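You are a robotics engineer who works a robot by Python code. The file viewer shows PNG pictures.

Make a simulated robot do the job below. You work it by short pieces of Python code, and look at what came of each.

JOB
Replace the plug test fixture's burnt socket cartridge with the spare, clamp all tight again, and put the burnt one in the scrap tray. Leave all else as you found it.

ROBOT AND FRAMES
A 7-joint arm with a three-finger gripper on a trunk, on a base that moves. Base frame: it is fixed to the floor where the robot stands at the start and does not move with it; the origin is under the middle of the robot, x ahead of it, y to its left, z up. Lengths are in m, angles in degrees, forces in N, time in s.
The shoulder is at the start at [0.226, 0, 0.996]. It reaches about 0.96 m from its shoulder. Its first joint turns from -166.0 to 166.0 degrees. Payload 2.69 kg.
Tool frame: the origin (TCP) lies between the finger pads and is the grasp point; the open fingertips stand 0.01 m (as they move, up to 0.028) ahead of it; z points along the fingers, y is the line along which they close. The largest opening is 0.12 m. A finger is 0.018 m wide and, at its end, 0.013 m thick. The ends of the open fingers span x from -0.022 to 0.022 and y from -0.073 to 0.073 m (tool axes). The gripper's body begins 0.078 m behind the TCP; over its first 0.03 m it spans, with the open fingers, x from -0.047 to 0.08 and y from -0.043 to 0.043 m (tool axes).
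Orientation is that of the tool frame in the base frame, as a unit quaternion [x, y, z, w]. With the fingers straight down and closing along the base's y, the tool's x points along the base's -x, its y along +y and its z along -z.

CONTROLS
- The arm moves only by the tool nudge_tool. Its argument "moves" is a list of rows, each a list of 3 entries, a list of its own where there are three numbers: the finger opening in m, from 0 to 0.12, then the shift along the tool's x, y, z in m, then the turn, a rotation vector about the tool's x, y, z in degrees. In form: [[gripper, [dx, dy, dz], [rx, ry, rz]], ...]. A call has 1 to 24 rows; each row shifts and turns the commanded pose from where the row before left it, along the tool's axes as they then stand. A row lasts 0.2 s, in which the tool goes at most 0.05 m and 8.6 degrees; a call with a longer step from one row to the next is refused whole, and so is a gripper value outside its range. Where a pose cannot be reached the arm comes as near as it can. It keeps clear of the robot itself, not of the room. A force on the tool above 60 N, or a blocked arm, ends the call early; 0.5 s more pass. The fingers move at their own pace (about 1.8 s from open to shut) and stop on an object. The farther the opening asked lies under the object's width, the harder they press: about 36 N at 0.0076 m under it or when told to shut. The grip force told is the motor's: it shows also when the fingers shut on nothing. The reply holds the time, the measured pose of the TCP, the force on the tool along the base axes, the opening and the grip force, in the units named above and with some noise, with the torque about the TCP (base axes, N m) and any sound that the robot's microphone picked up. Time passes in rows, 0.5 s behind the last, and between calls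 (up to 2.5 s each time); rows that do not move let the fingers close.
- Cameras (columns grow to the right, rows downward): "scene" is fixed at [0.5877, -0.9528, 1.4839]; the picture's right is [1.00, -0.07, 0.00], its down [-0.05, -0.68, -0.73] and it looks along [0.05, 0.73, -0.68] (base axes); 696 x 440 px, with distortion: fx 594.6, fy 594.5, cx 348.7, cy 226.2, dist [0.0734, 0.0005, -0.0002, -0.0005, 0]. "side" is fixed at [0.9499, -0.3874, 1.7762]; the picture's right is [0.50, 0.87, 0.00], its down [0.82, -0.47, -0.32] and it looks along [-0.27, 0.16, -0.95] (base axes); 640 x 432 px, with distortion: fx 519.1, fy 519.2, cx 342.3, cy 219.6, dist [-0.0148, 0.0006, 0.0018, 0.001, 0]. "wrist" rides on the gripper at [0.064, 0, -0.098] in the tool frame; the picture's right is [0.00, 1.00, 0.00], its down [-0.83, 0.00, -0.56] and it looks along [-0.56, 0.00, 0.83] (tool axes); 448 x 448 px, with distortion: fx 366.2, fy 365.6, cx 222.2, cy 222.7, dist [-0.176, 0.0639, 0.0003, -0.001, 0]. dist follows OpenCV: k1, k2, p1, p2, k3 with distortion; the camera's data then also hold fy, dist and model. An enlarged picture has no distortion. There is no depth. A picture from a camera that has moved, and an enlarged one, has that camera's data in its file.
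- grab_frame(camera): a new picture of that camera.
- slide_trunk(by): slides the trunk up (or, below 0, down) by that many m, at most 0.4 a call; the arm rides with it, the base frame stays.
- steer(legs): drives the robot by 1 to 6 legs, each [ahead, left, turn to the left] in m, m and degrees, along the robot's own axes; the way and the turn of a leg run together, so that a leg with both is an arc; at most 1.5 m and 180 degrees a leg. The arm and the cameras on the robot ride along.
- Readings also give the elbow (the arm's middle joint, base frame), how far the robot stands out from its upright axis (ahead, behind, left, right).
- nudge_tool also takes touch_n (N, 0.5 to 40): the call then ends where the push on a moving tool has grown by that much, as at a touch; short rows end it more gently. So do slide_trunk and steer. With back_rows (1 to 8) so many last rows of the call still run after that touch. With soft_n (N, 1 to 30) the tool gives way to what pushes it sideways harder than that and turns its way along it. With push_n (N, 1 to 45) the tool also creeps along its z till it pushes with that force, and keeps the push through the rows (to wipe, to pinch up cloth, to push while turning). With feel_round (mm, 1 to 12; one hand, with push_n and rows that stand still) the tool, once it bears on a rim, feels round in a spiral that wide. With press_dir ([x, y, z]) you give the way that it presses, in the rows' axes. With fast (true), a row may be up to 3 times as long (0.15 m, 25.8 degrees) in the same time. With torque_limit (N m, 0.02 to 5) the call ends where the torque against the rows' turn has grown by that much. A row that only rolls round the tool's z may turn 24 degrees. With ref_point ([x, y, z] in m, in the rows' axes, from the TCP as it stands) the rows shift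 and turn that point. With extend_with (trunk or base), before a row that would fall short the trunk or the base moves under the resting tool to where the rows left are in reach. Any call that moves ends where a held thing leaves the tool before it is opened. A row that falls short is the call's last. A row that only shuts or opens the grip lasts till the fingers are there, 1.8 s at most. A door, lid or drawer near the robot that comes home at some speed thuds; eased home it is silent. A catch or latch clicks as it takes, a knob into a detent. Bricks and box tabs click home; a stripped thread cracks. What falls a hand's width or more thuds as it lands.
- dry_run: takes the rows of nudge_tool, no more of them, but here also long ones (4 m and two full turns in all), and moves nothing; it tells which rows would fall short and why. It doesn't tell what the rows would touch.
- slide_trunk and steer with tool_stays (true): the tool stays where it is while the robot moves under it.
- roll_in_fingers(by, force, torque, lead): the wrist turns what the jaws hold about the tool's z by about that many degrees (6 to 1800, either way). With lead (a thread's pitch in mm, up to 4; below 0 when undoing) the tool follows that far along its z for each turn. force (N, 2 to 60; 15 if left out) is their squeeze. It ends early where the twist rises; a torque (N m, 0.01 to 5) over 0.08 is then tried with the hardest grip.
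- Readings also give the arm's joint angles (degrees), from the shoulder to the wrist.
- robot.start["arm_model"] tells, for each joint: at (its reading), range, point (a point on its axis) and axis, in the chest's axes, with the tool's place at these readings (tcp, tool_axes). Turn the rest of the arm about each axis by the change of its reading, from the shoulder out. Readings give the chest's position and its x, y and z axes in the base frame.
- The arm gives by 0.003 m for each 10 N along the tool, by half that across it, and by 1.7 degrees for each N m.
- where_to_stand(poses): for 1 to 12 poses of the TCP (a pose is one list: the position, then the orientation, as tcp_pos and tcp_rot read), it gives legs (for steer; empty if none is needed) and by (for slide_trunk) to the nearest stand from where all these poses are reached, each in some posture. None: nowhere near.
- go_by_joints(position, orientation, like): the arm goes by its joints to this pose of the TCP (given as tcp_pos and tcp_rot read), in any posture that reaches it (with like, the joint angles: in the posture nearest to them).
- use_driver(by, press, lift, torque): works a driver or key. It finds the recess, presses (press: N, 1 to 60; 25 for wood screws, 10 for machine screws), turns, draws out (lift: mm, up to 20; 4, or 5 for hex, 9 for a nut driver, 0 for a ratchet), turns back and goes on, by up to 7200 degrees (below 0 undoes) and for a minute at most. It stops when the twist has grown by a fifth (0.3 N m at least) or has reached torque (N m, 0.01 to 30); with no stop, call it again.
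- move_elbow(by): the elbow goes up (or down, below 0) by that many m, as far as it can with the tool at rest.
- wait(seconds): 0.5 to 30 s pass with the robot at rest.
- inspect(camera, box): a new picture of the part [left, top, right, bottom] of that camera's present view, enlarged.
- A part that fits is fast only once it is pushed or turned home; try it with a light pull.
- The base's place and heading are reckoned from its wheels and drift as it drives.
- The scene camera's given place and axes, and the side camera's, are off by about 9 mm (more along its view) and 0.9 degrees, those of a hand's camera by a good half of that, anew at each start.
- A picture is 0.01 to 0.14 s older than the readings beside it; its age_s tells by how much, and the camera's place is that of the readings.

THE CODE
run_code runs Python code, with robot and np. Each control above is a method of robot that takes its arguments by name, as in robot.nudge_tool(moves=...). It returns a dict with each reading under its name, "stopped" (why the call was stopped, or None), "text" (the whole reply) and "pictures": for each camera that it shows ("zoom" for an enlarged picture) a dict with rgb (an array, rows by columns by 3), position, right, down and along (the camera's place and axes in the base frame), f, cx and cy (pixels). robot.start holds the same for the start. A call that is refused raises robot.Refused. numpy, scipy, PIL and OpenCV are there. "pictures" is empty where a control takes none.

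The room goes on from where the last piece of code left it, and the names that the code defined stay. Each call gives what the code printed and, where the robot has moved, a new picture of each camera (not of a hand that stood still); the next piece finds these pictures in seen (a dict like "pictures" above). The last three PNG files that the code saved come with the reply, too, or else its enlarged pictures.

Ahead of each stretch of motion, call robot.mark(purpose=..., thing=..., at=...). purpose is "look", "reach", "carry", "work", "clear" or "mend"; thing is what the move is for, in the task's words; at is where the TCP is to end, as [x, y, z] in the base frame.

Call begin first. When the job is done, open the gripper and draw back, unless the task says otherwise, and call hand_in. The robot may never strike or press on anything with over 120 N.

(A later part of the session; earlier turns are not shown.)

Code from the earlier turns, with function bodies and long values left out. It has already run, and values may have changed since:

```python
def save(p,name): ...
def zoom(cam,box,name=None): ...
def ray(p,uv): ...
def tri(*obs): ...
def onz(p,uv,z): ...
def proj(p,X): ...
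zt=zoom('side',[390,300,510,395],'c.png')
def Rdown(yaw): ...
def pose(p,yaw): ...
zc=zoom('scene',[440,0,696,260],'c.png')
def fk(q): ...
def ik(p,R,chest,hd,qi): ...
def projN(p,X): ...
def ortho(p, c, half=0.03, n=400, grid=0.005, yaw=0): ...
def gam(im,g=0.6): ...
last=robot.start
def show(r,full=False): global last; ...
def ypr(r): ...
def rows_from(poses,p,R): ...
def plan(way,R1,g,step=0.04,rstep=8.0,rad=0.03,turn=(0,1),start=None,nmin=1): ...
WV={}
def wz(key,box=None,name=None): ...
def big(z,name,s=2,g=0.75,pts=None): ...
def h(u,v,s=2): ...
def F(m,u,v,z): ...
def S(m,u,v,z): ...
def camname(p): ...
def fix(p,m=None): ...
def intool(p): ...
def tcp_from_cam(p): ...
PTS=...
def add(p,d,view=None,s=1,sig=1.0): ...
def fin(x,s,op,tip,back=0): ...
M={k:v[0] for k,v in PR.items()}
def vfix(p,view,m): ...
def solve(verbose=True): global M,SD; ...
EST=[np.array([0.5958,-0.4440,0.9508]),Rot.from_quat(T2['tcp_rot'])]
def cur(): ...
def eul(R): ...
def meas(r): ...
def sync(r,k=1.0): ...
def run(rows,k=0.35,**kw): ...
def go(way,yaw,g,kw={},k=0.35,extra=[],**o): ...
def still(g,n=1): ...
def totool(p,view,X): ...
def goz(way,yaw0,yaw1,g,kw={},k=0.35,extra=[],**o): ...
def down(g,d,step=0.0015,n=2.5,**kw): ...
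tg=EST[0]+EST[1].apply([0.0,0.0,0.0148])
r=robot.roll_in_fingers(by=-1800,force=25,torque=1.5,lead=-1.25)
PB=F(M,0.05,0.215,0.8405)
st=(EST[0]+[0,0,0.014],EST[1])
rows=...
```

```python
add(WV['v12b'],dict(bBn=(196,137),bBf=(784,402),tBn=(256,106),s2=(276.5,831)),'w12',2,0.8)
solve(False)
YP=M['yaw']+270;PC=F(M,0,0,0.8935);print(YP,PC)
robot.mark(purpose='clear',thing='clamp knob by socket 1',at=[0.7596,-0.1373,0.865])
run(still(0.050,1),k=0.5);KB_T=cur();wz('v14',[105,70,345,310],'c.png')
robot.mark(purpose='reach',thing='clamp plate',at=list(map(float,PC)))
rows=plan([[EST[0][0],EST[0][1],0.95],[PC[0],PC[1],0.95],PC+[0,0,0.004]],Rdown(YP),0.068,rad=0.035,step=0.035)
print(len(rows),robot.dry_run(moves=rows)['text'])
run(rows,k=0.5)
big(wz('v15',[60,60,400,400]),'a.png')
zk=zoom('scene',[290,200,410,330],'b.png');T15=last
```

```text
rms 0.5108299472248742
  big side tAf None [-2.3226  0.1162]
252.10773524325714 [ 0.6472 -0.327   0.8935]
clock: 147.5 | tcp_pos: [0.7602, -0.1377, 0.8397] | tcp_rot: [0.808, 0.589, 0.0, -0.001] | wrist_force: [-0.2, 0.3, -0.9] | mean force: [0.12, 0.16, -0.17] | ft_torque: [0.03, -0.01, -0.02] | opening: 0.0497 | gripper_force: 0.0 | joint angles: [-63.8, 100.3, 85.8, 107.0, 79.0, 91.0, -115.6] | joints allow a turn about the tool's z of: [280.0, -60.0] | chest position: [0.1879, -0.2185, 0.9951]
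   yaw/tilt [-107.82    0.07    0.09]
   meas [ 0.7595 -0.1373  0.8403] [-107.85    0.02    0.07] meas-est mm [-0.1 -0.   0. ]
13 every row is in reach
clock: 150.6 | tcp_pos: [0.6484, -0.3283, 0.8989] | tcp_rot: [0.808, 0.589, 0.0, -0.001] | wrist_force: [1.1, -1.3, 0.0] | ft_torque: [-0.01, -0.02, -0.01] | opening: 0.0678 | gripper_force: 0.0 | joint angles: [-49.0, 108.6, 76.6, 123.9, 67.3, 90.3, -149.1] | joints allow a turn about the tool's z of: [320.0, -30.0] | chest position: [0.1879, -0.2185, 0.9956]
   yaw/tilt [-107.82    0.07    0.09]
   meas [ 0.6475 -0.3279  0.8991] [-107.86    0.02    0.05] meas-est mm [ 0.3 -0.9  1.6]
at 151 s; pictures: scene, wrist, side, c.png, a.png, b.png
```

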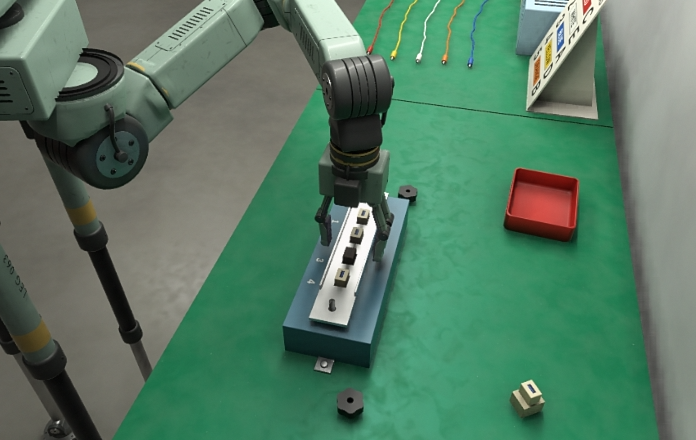

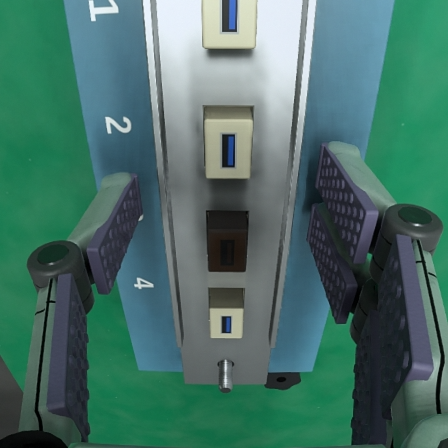

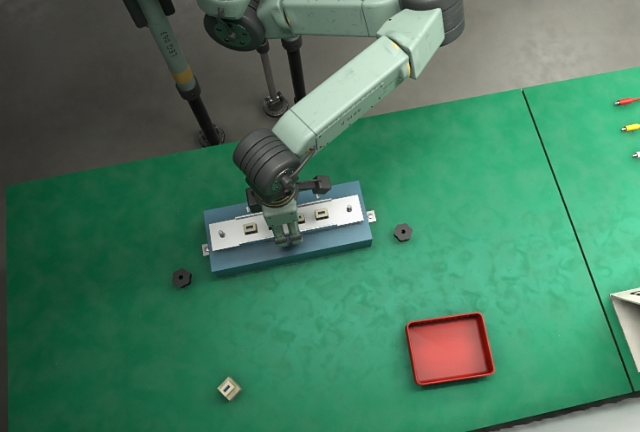

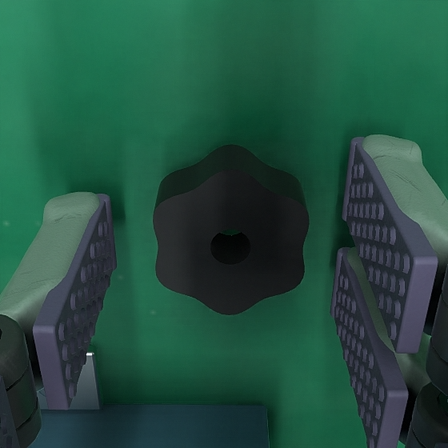

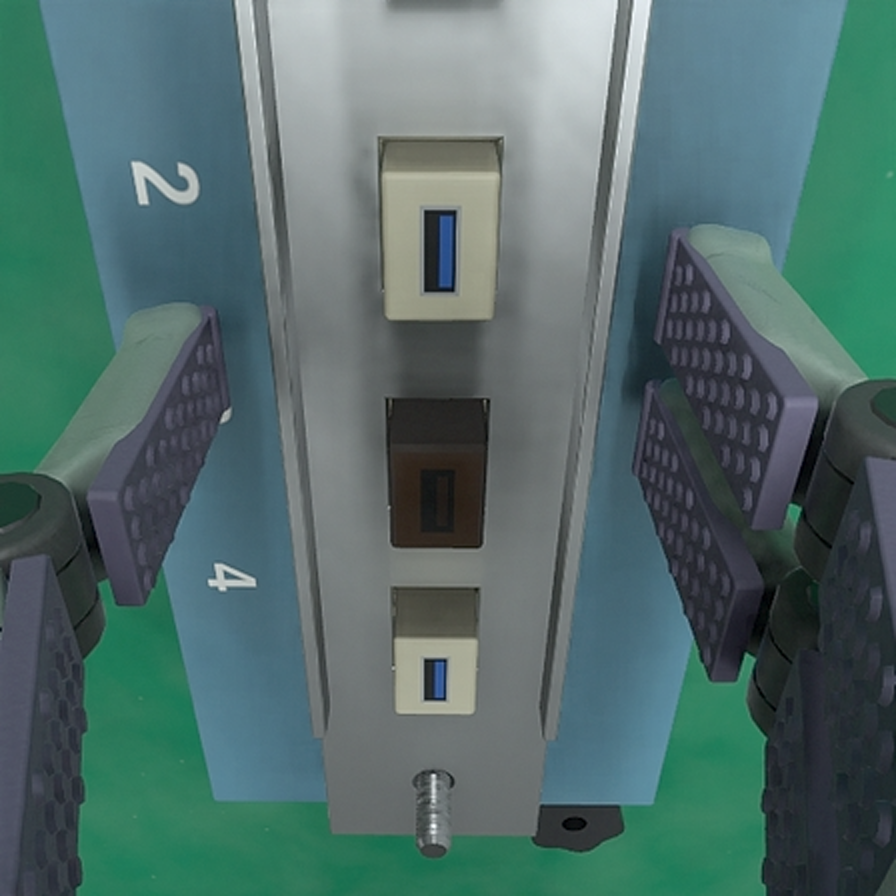

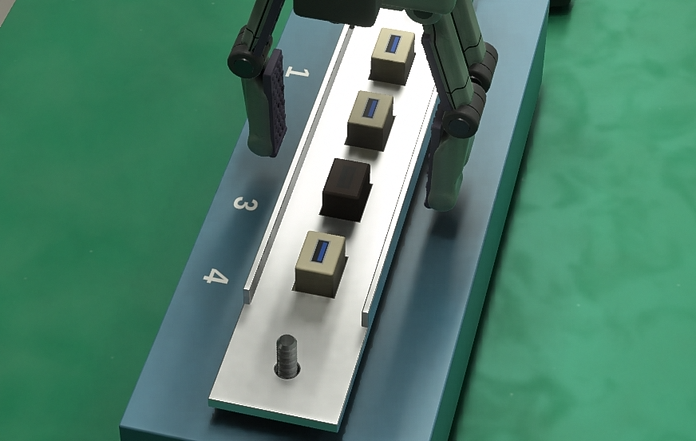

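```python
add(WV['v15'],dict(s2=(440.5,251),s3=(437.5,501),s4=(435,680),dA=(433.5,851),pAn=(330,835),bAn=(215,800),bAf=(654,804)),'w15',2,0.8)
solve(False)
c=totool(WV['v15'],'w15',F(M,0,0,M['zp']));a=totool(WV['v15'],'w15',F(M,0,-0.1,M['zp']));b=totool(WV['v15'],'w15',F(M,0,0.1,M['zp']))
print(c,a,b,np.degrees(np.arctan2((b-a)[1],(b-a)[0])),M['yaw'],F(M,0,0,M['zp']))
tg=EST[0]+EST[1].apply([c[0],c[1],c[2]-0.0238]);print(tg)
robot.mark(purpose='reach',thing='clamp plate',at=list(map(float,tg)))
go([tg],M['yaw']+270,0.060,step=0.012,extra=still(0.040,3))
big(wz('v16',[60,60,400,400]),'a.png')
zk=zoom('scene',[290,200,410,330],'b.png');T16=last;PL0=cur()
```

```text
rms 0.507297907957961
  big side tAf None [-2.2864  0.1824]
[0.0007 0.0002 0.0285] [-0.0993  0.0002  0.0284] [0.1007 0.0002 0.0286] 0.013162312670259092 -17.89072848081268 [ 0.6472 -0.3269  0.8704]
[ 0.6477 -0.3268  0.8937]
5 rows
clock: 152.6 | tcp_pos: [0.6493, -0.3263, 0.8933] | tcp_rot: [0.808, 0.589, 0.0, -0.001] | wrist_force: [-0.4, 0.3, 0.1] | mean force: [0.37, 0.27, 0.36] | ft_torque: [0.0, 0.03, -0.04] | opening: 0.0522 | gripper_force: 35.9 | joint angles: [-49.0, 108.3, 77.3, 124.0, 67.8, 89.9, -149.0] | joints allow a turn about the tool's z of: [320.0, -30.0] | chest position: [0.1879, -0.2185, 0.9956]
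   yaw/tilt [-107.82    0.07    0.09]
   meas [ 0.6489 -0.3272  0.8939] [-107.82    0.04    0.08] meas-est mm [ 1.1 -0.4  0.2]
at 153 s; pictures: scene, wrist, side, a.png, b.png
```

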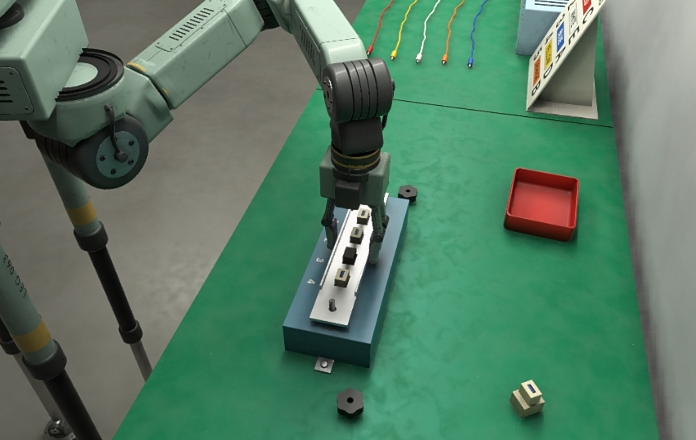

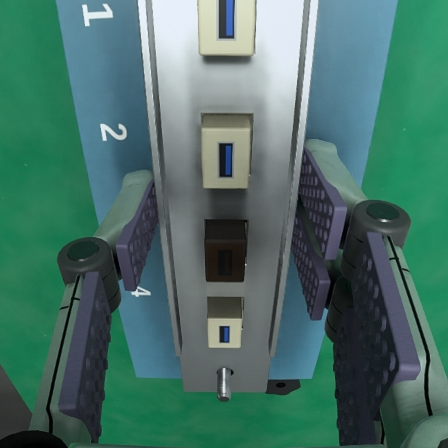

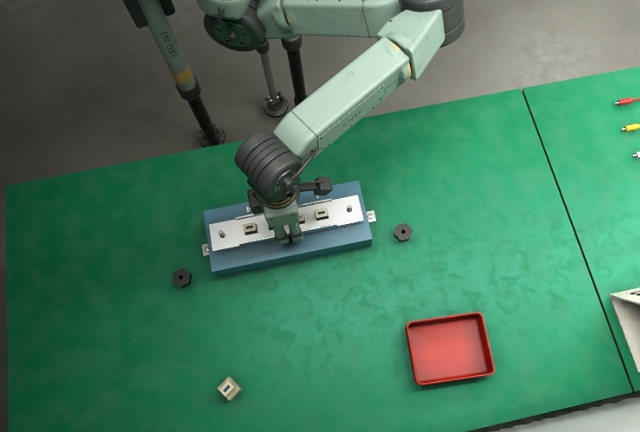

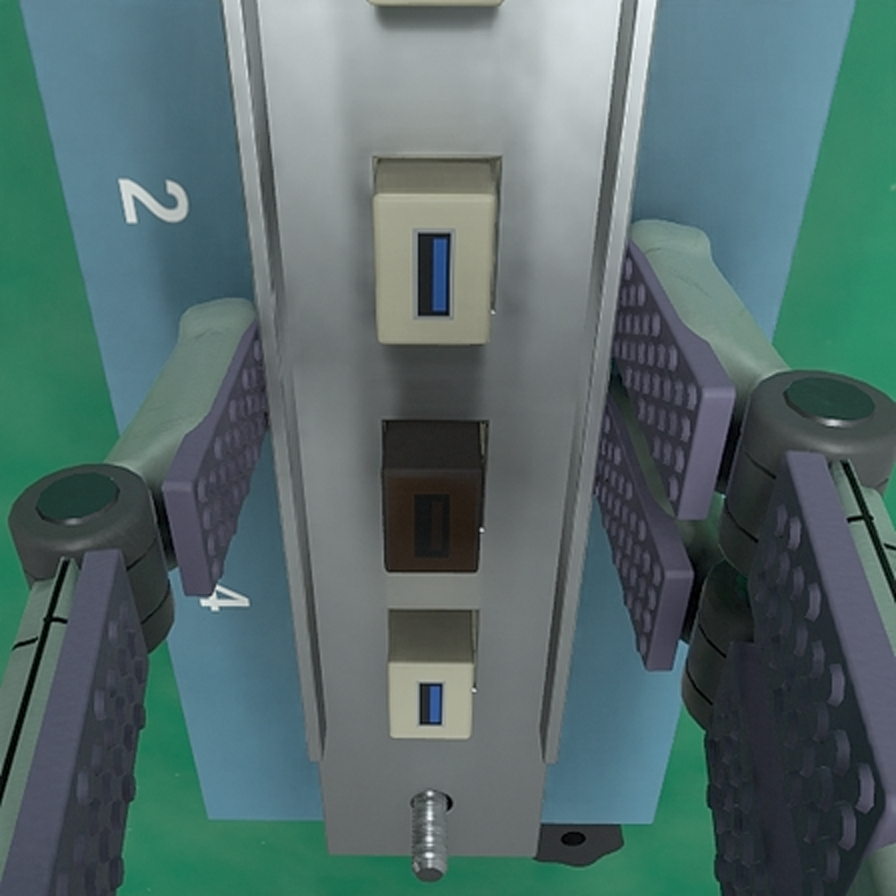

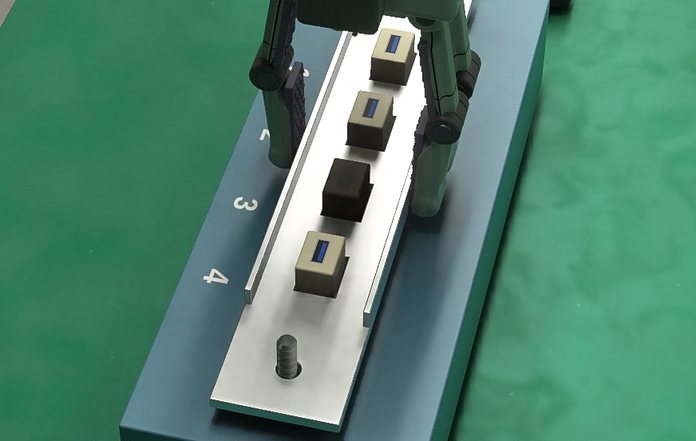

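```python
PP=F(M,0.15,0.0,0.8295);print(PP)
robot.mark(purpose='carry',thing='clamp plate',at=list(map(float,PP)))
rows=[[0.04,[0,-0.0006,-0.002],[0,0,0]]]+[[0.04,[0,0,-0.005],[0,0,0]] for _ in range(6)]
run(rows,touch_n=10)
big(wz('v17',[60,60,400,400]),'a.png')
zk2=zoom('scene',[290,200,410,330],'b.png');T17=last;PL1=cur()
```

```text
[ 0.7899 -0.373   0.8295]
clock: 154.4 | tcp_pos: [0.6475, -0.3266, 0.926] | tcp_rot: [0.808, 0.589, 0.0, -0.001] | wrist_force: [0.8, -1.0, -2.5] | ft_torque: [0.02, 0.03, -0.03] | opening: 0.0522 | gripper_force: 36.2 | joint angles: [-49.4, 110.5, 73.6, 122.0, 64.1, 92.3, -148.1] | joints allow a turn about the tool's z of: [320.0, -30.0] | chest position: [0.188, -0.2185, 0.9956]
   yaw/tilt [-107.82    0.07    0.09]
   meas [ 0.6475 -0.3264  0.9267] [-107.82    0.07    0.1 ] meas-est mm [-0.1  0.3  0.9]
at 154 s; pictures: scene, wrist, side, a.png, b.png
```

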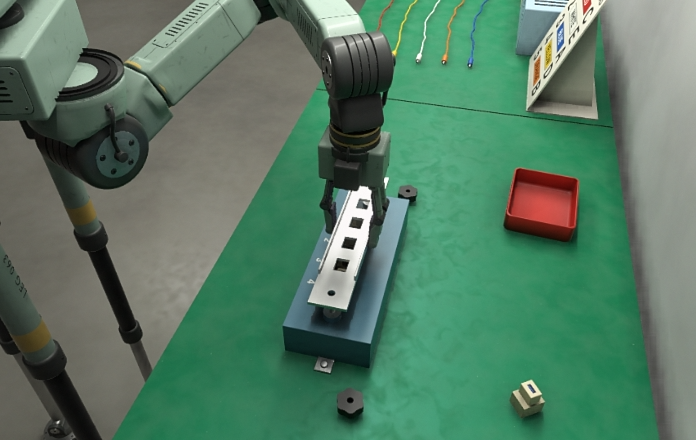

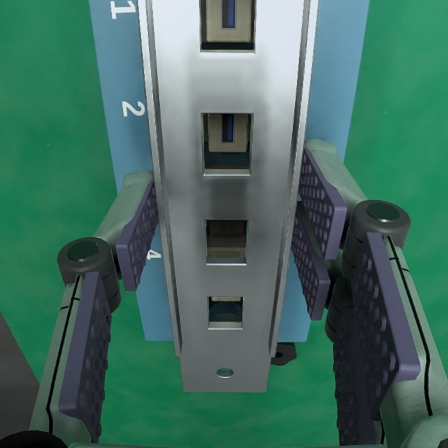

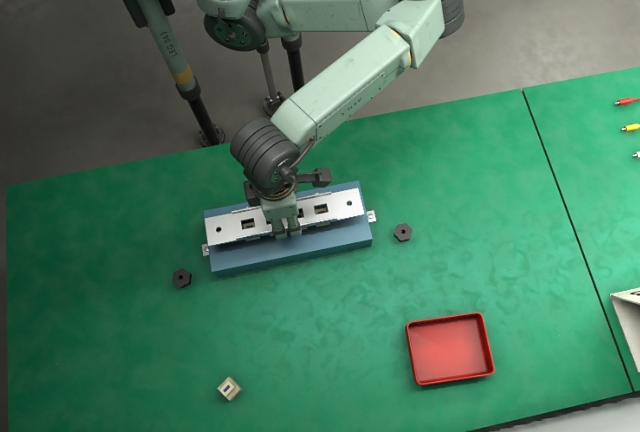

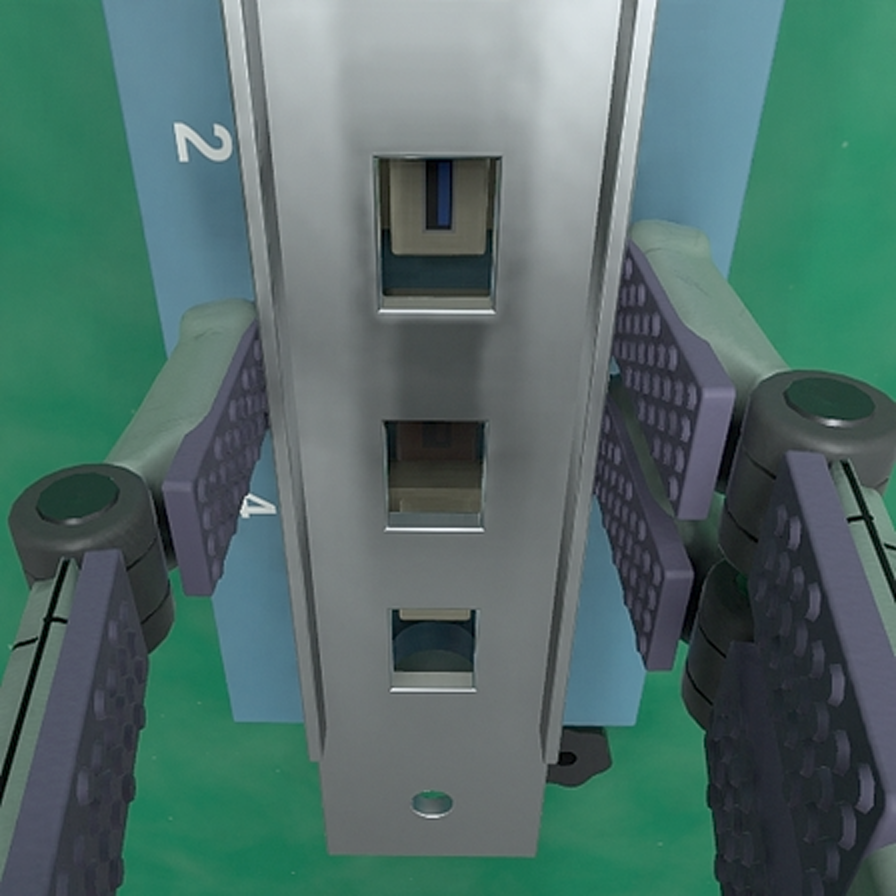

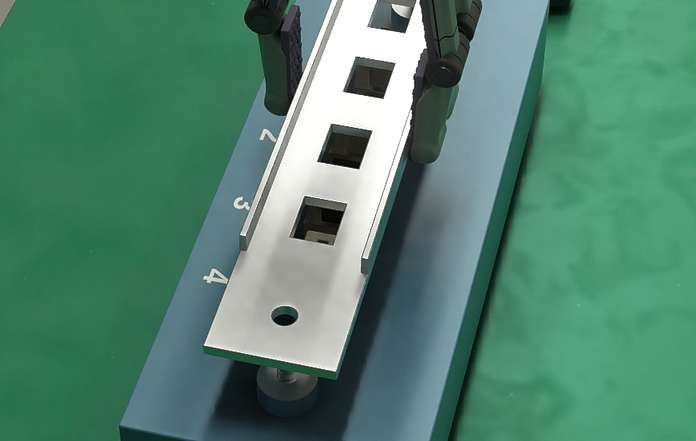

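```python
rows=plan([EST[0]+[0,0,0.008],[PP[0],PP[1],0.934],[PP[0],PP[1],0.835]],EST[1],0.04,rad=0.04,step=0.03)
print(len(rows),robot.dry_run(moves=rows)['text'])
run(rows,k=0.5)
down(0.04,0.012,n=3.5);PP_T=cur()
big(wz('v18',[60,60,400,400]),'a.png')
zk3=zoom('scene',[290,195,410,325],'b.png')
zk4=zoom('side',[195,180,385,290],'c.png')
```

```text
10 every row is in reach
clock: 156.8 | tcp_pos: [0.7892, -0.3736, 0.8365] | tcp_rot: [0.808, 0.589, 0.0, -0.001] | wrist_force: [-0.2, 0.1, -1.1] | ft_torque: [-0.04, -0.01, 0.03] | opening: 0.0522 | gripper_force: 35.7 | joint angles: [-31.6, 102.9, 90.5, 96.7, 77.3, 88.1, -136.9] | joints allow a turn about the tool's z of: [310.0, -40.0] | chest position: [0.188, -0.2186, 0.9951]
   yaw/tilt [-107.82    0.07    0.09]
   meas [ 0.7888 -0.3739  0.8365] [-107.84    0.04    0.08] meas-est mm [-1.1 -0.8  1.5]
clock: 158.6 | tcp_pos: [0.7896, -0.3736, 0.8289] | tcp_rot: [0.808, 0.589, 0.0, -0.001] | wrist_force: [-0.6, -0.1, -1.1] | ft_torque: [0.03, -0.01, 0.04] | opening: 0.0522 | gripper_force: 35.8 | joint angles: [-31.5, 102.5, 91.1, 96.8, 77.8, 87.6, -136.9] | joints allow a turn about the tool's z of: [310.0, -40.0] | chest position: [0.188, -0.2185, 0.9951] | stopped in row 6: the force on the tool changed by as much as was asked; the commanded pose now lies on the row's line, as far along as the tool got
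   yaw/tilt [-107.82    0.07    0.09]
   meas [ 0.7892 -0.3739  0.8289] [-107.89    0.05    0.12] meas-est mm [-0.2 -0.5  5.1]
at 159 s; pictures: scene, wrist, side, a.png, b.png, c.png
```

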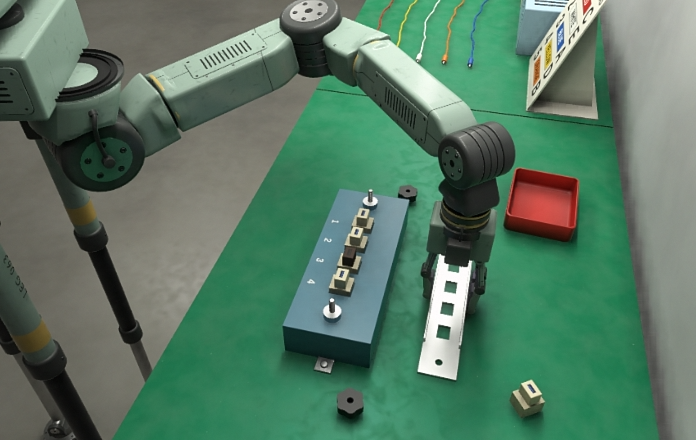

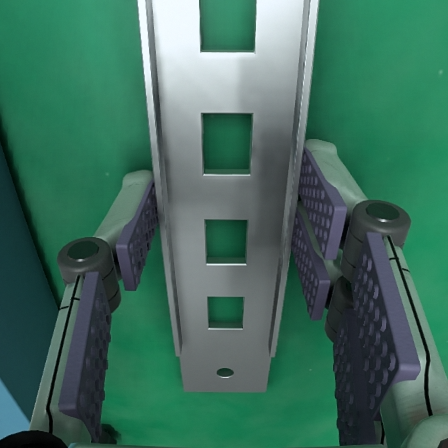

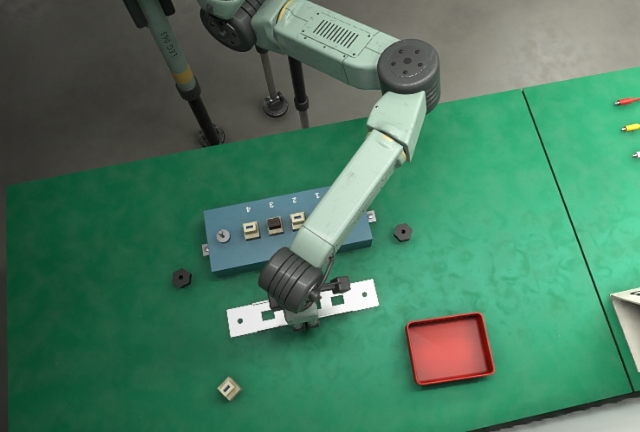

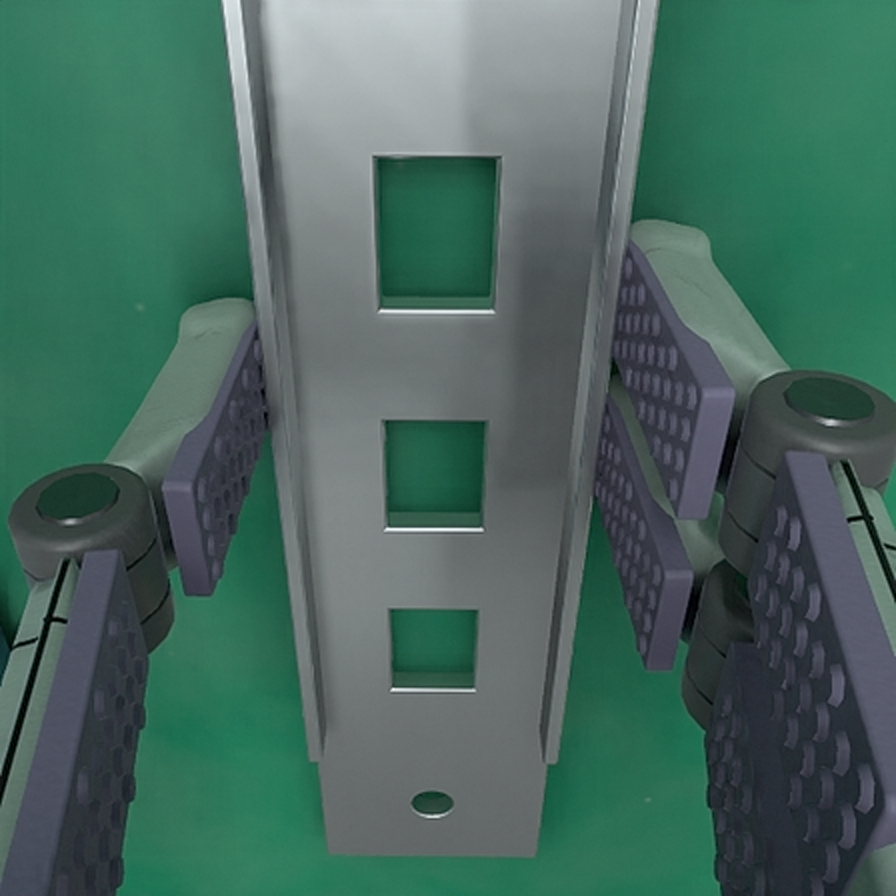

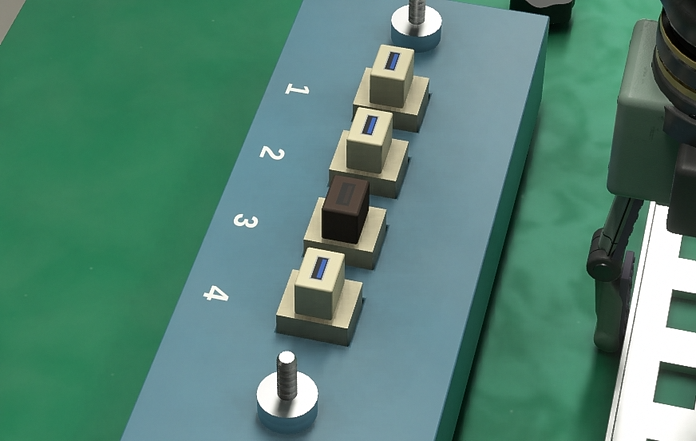

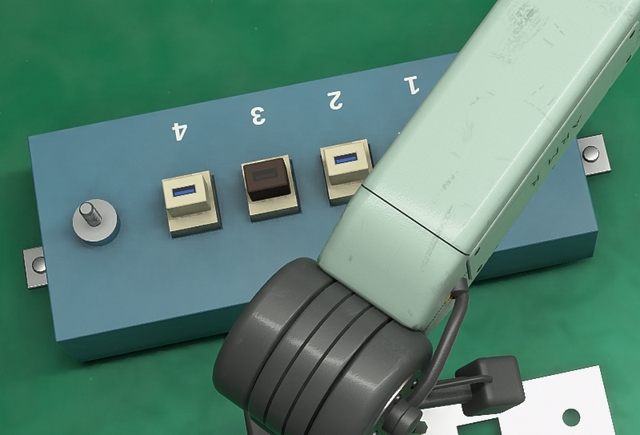

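```python
robot.mark(purpose='clear',thing='clamp plate',at=[0.789,-0.374,0.86])
run(still(0.064,1),k=0.5);PP_T=cur();wz('v19',[60,60,400,400],'c.png')
s3=PTS['s3'](M)+[0.0003,0,0]
robot.mark(purpose='reach',thing='burnt socket cartridge',at=[float(s3[0]),float(s3[1]),0.898])
rows=plan([[EST[0][0],EST[0][1],0.945],[s3[0],s3[1],0.945],[s3[0],s3[1],0.902]],Rdown(M['yaw']+270),0.034,rad=0.03,step=0.032)
for r_ in rows[:2]: r_[0]=0.064
print(len(rows),robot.dry_run(moves=rows)['text'])
run(rows,k=0.5)
big(wz('v20',[90,60,370,340]),'a.png')
zk5=zoom('scene',[300,210,400,300],'b.png');T20=last
```

```text
clock: 159.1 | tcp_pos: [0.7884, -0.374, 0.8297] | tcp_rot: [0.808, 0.589, 0.0, -0.001] | wrist_force: [0.0, -0.4, -0.4] | mean force: [-0.13, 0.05, -0.02] | ft_torque: [-0.02, -0.02, 0.0] | opening: 0.0635 | gripper_force: 0.0 | joint angles: [-31.6, 102.5, 91.1, 97.0, 77.8, 87.5, -137.0] | joints allow a turn about the tool's z of: [310.0, -40.0] | chest position: [0.1879, -0.2185, 0.9951]
   yaw/tilt [-107.82    0.07    0.09]
   meas [ 0.7882 -0.3738  0.8298] [-107.84    0.05    0.06] meas-est mm [-1.   0.1  0.9]
12 every row is in reach
clock: 162.0 | tcp_pos: [0.6414, -0.3463, 0.9031] | tcp_rot: [0.808, 0.589, 0.0, -0.001] | wrist_force: [-0.8, -0.2, 0.7] | ft_torque: [0.02, -0.06, 0.0] | opening: 0.0336 | gripper_force: 0.0 | joint angles: [-46.2, 110.0, 76.6, 123.6, 66.1, 89.6, -151.6] | joints allow a turn about the tool's z of: [330.0, -20.0] | chest position: [0.188, -0.2179, 0.9959]
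   yaw/tilt [-107.82    0.07    0.09]
   meas [ 0.641  -0.3462  0.9029] [-107.89    0.01    0.05] meas-est mm [0.3 1.7 0.9]
at 162 s; pictures: scene, wrist, side, c.png, a.png, b.png
```

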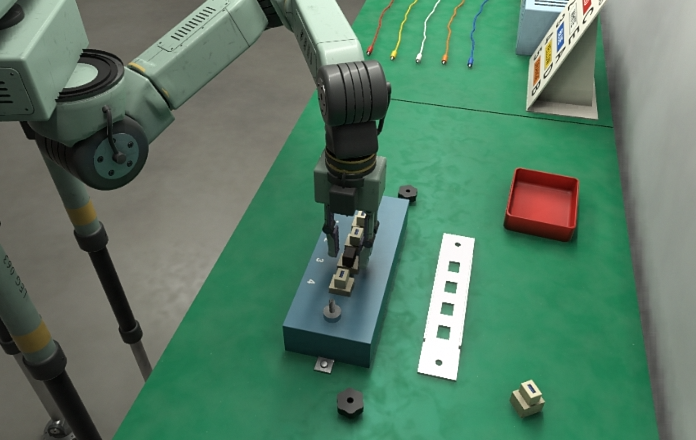

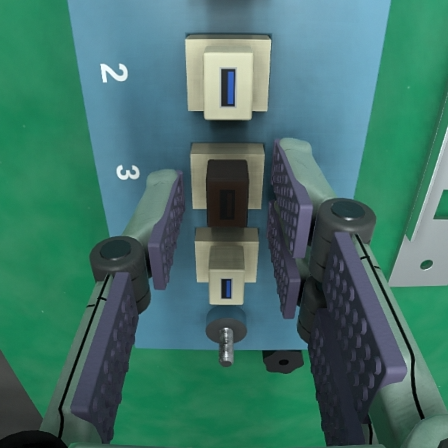

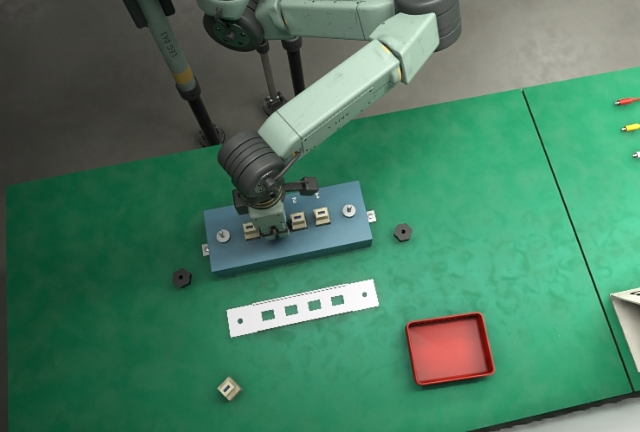

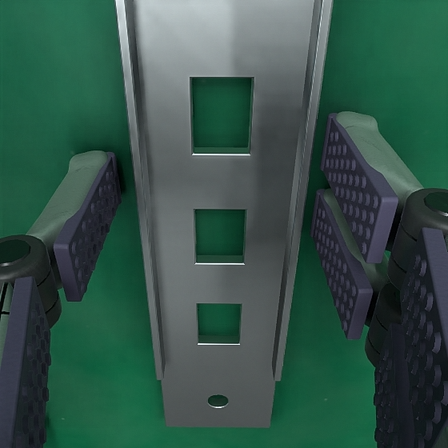

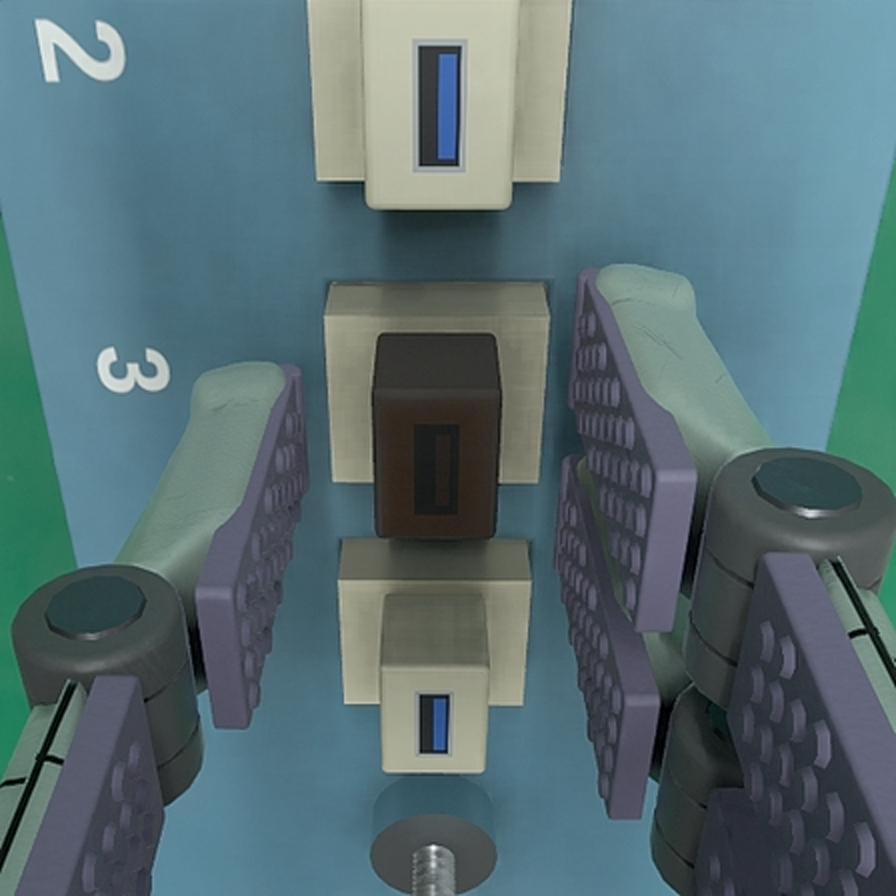

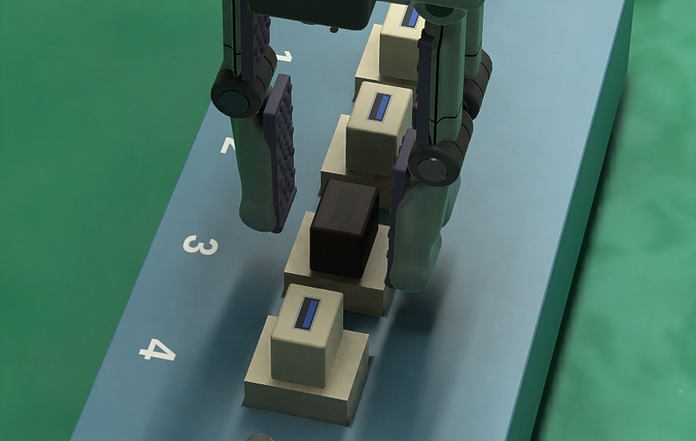

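```python
add(WV['v20'],dict(s2=(440,106),s3=(436.5,471),s4=(434.5,724)),'w20',2,0.8)
solve(False)
c=totool(WV['v20'],'w20',PTS['s3'](M));print(c)
tg=EST[0]+EST[1].apply([c[0],c[1]-0.0003,c[2]-0.0140]);print(tg)
go([tg],EST[1],0.028,step=0.012,extra=still(0.0,1))
big(wz('v21',[90,60,370,340]),'a.png');T21=last;C0=cur()
zk6=zoom('scene',[300,210,400,300],'b.png')
tc=[]
for a,b,c_ in [((124,103),(358,358),(283,452)),((464,58),(371,285),(802,652)),((521,334),(477,302),(541,826)),((172,386),(470,388),(66,668))]:
    x,e=tri((fix(zt),a),(fix(zc),b),(vfix(WV['v10t'],'w10',M),h(*c_)));print(x,e);tc.append(x)
TRAY=np.mean(tc,0);print(TRAY)
```

```text
rms 0.5038007449683317
  big side tAf None [-2.2901  0.1831]
[-0.001   0.0001  0.019 ]
[ 0.6404 -0.348   0.8975]
3 rows
clock: 163.5 | tcp_pos: [0.6412, -0.3462, 0.8963] | tcp_rot: [0.808, 0.589, 0.0, -0.001] | wrist_force: [-0.4, 0.1, -0.1] | ft_torque: [-0.02, -0.04, -0.01] | opening: 0.0161 | gripper_force: 36.6 | joint angles: [-46.0, 109.8, 77.4, 123.9, 66.7, 89.1, -151.9] | joints allow a turn about the tool's z of: [330.0, -20.0] | chest position: [0.188, -0.2179, 0.9959]
   yaw/tilt [-107.82    0.07    0.09]
   meas [ 0.6407 -0.347   0.8965] [-107.8     0.06    0.08] meas-est mm [ 0.3  1.  -1. ]
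[ 0.9104 -0.2253  0.8382] [0.0006, 0.0018, 0.0014]
[ 0.9613 -0.1004  0.834 ] [0.001, 0.0018, 0.0013]
[ 1.0594 -0.1408  0.836 ] [0.0008, 0.0011, 0.0005]
[ 1.0093 -0.2653  0.8338] [0.0008, 0.0013, 0.0017]
[ 0.9851 -0.183   0.8355]
at 164 s; pictures: scene, wrist, side, a.png, b.png
```

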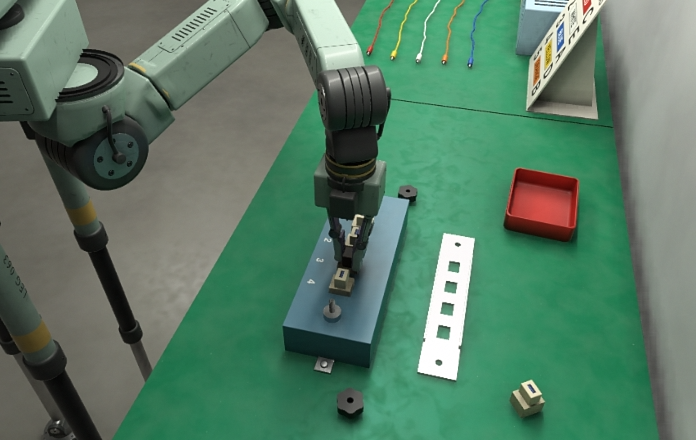

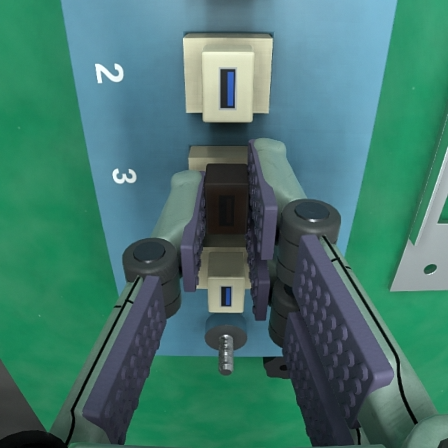

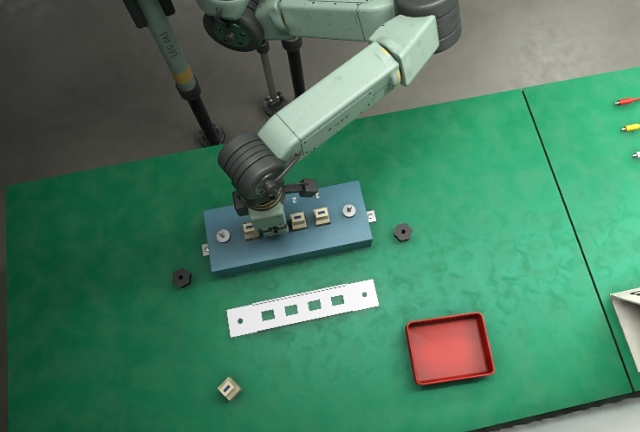

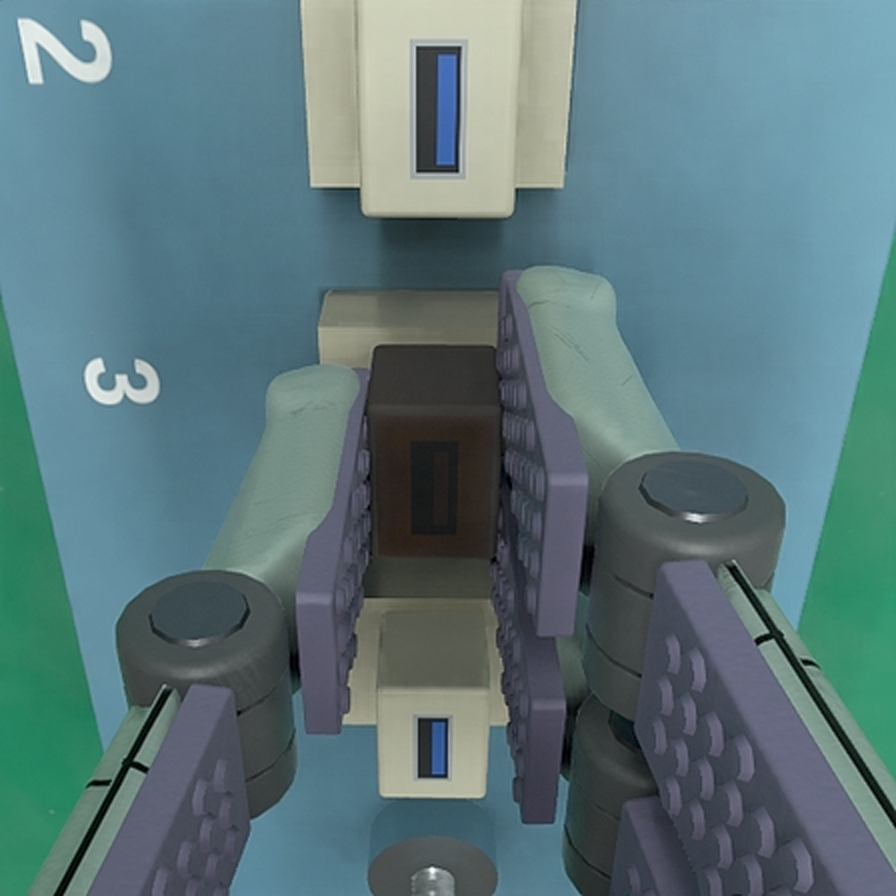

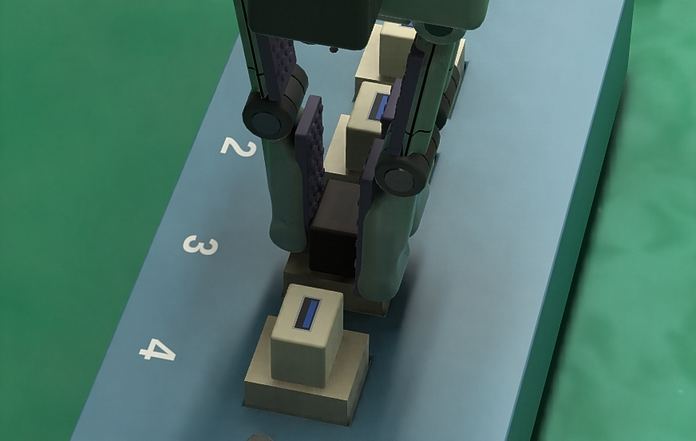

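```python
add(WV['v21'],dict(s2=(438.5,110),s4=(432.5,747.5)),'w21',2,0.8)
TT=np.array([0.969,-0.180,0.8565])
robot.mark(purpose='carry',thing='burnt socket cartridge',at=list(map(float,TT)))
r=run([[0.0,[0,0,-0.004],[0,0,0]] for _ in range(4)],touch_n=15)
big(wz('v22',[90,60,370,340]),'a.png');T22=last;C1=cur()
zk7=zoom('scene',[300,210,400,300],'b.png')
if not r['stopped']:
    rows=plan([[EST[0][0],EST[0][1],0.96],[TT[0],TT[1],0.945],TT+[0,0,0.008]],Rdown(158),0.0,rad=0.035,step=0.04,turn=(0.12,0.85),rstep=8.5)
    d=robot.dry_run(moves=rows)['text'];print(len(rows),d)
```

```text
clock: 164.7 | tcp_pos: [0.6401, -0.3482, 0.9122] | tcp_rot: [0.808, 0.589, 0.0, -0.001] | wrist_force: [0.4, -0.3, 0.2] | ft_torque: [0.02, 0.01, -0.02] | opening: 0.0161 | gripper_force: 35.6 | joint angles: [-46.1, 110.8, 75.6, 122.8, 64.9, 90.3, -151.4] | joints allow a turn about the tool's z of: [330.0, -20.0] | chest position: [0.188, -0.2179, 0.9959]
   yaw/tilt [-107.82    0.07    0.09]
   meas [ 0.6403 -0.3481  0.9125] [-107.82    0.08    0.08] meas-est mm [-0.2 -0.4 -0.6]
17 every row is in reach
at 165 s; pictures: scene, wrist, side, a.png, b.png
```

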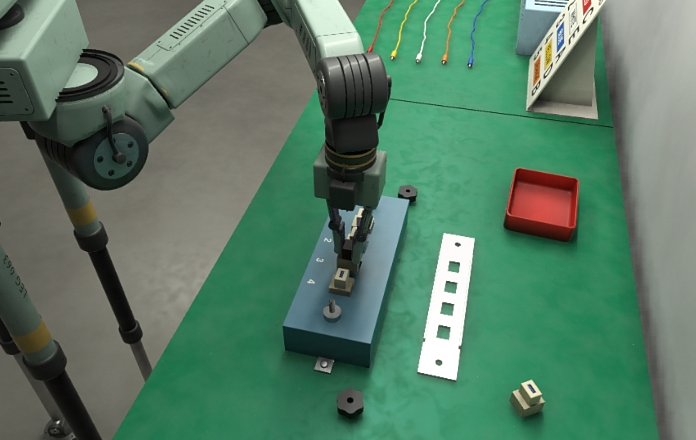

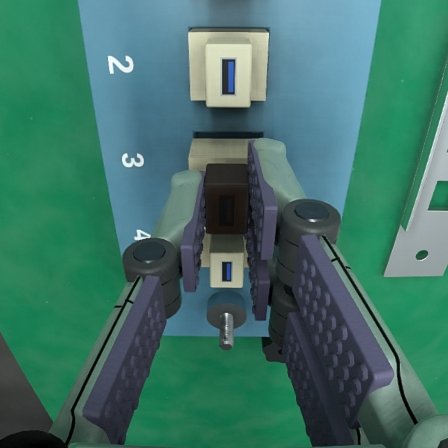

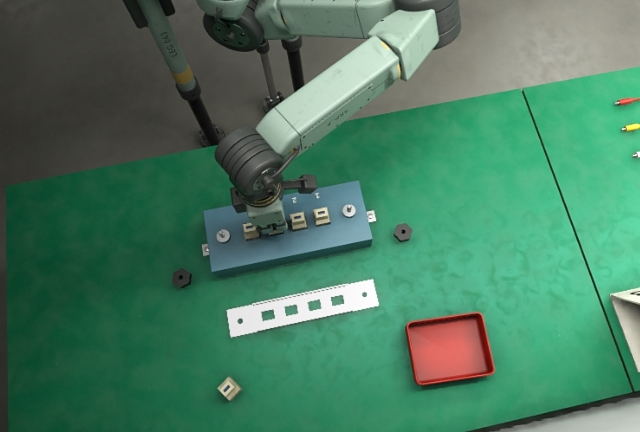

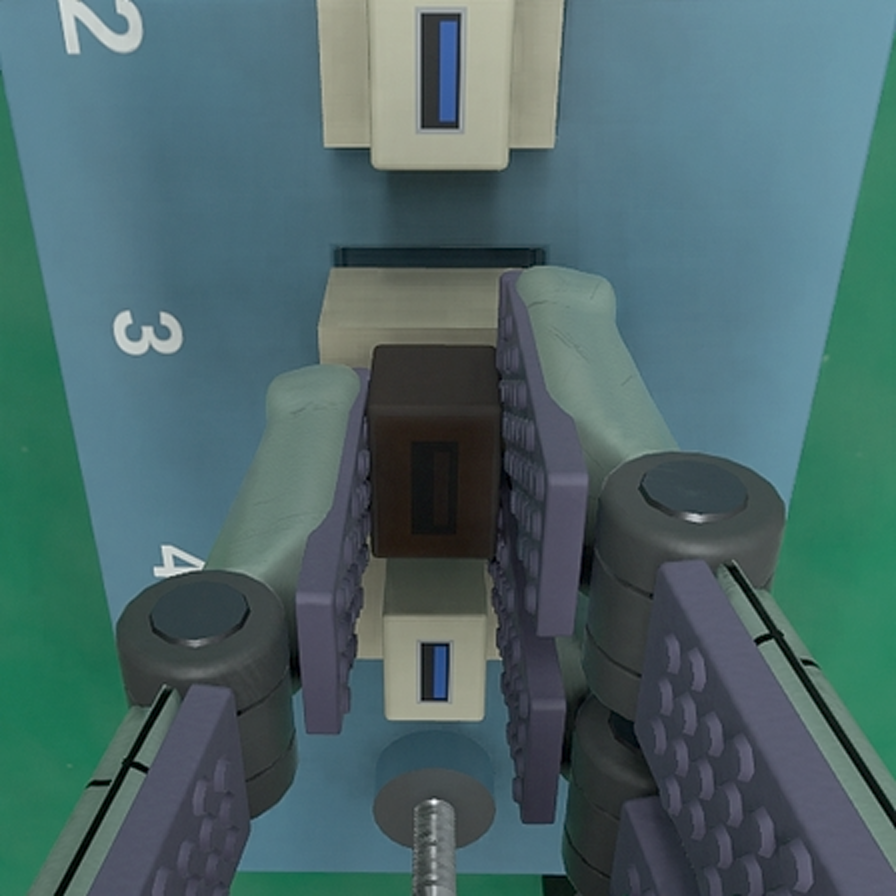

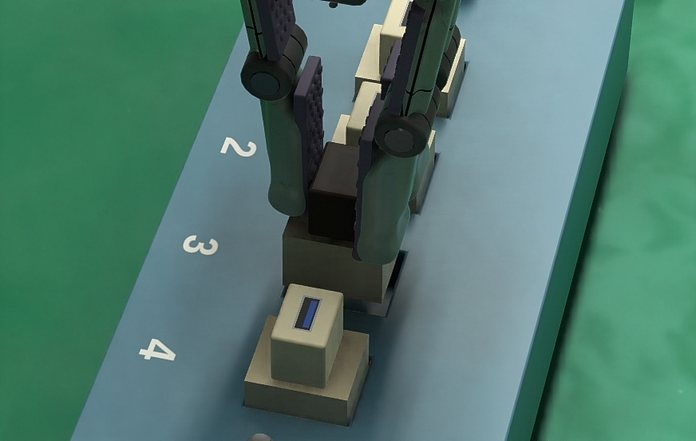

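```python
add(WV['v22'],dict(s2=(441,71),s4=(435.5,672)),'w22',2,0.8)
run(rows,k=0.5)
down(0.0,0.015,n=2.5)
big(wz('v23',[60,60,400,400]),'a.png')
zk8=zoom('scene',[315,225,385,290],'b.png')
zk9=zoom('side',[235,195,315,255],'c.png')
```

```text
clock: 168.4 | tcp_pos: [0.9705, -0.1802, 0.8635] | tcp_rot: [0.982, -0.191, -0.001, 0.003] | wrist_force: [0.1, 0.3, -1.0] | ft_torque: [0.0, -0.02, -0.02] | opening: 0.0161 | gripper_force: 36.3 | joint angles: [-25.6, 97.9, 86.6, 44.6, 86.6, 98.0, 2.7] | joints allow a turn about the tool's z of: [170.0, -170.0] | chest position: [0.1881, -0.2179, 0.9964]
   yaw/tilt [157.99   0.18  -0.32]
   meas [ 0.9705 -0.1796  0.8638] [157.96   0.16  -0.26] meas-est mm [ 1.5  0.4 -0.7]
clock: 170.4 | tcp_pos: [0.9708, -0.1806, 0.857] | tcp_rot: [0.982, -0.191, 0.0, 0.003] | wrist_force: [0.0, 0.0, -0.6] | ft_torque: [-0.02, -0.02, -0.02] | opening: 0.0161 | gripper_force: 35.7 | joint angles: [-26.1, 97.4, 86.8, 45.6, 86.7, 97.4, 2.1] | joints allow a turn about the tool's z of: [170.0, -170.0] | chest position: [0.188, -0.2179, 0.9964] | stopped in row 7: the force on the tool changed by as much as was asked; the commanded pose now lies on the row's line, as far along as the tool got
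   yaw/tilt [157.99   0.07  -0.34]
   meas [ 0.9694 -0.1804  0.8579] [157.98   0.12  -0.28] meas-est mm [-0.3 -0.6  8.8]
at 170 s; pictures: scene, wrist, side, a.png, b.png, c.png
```

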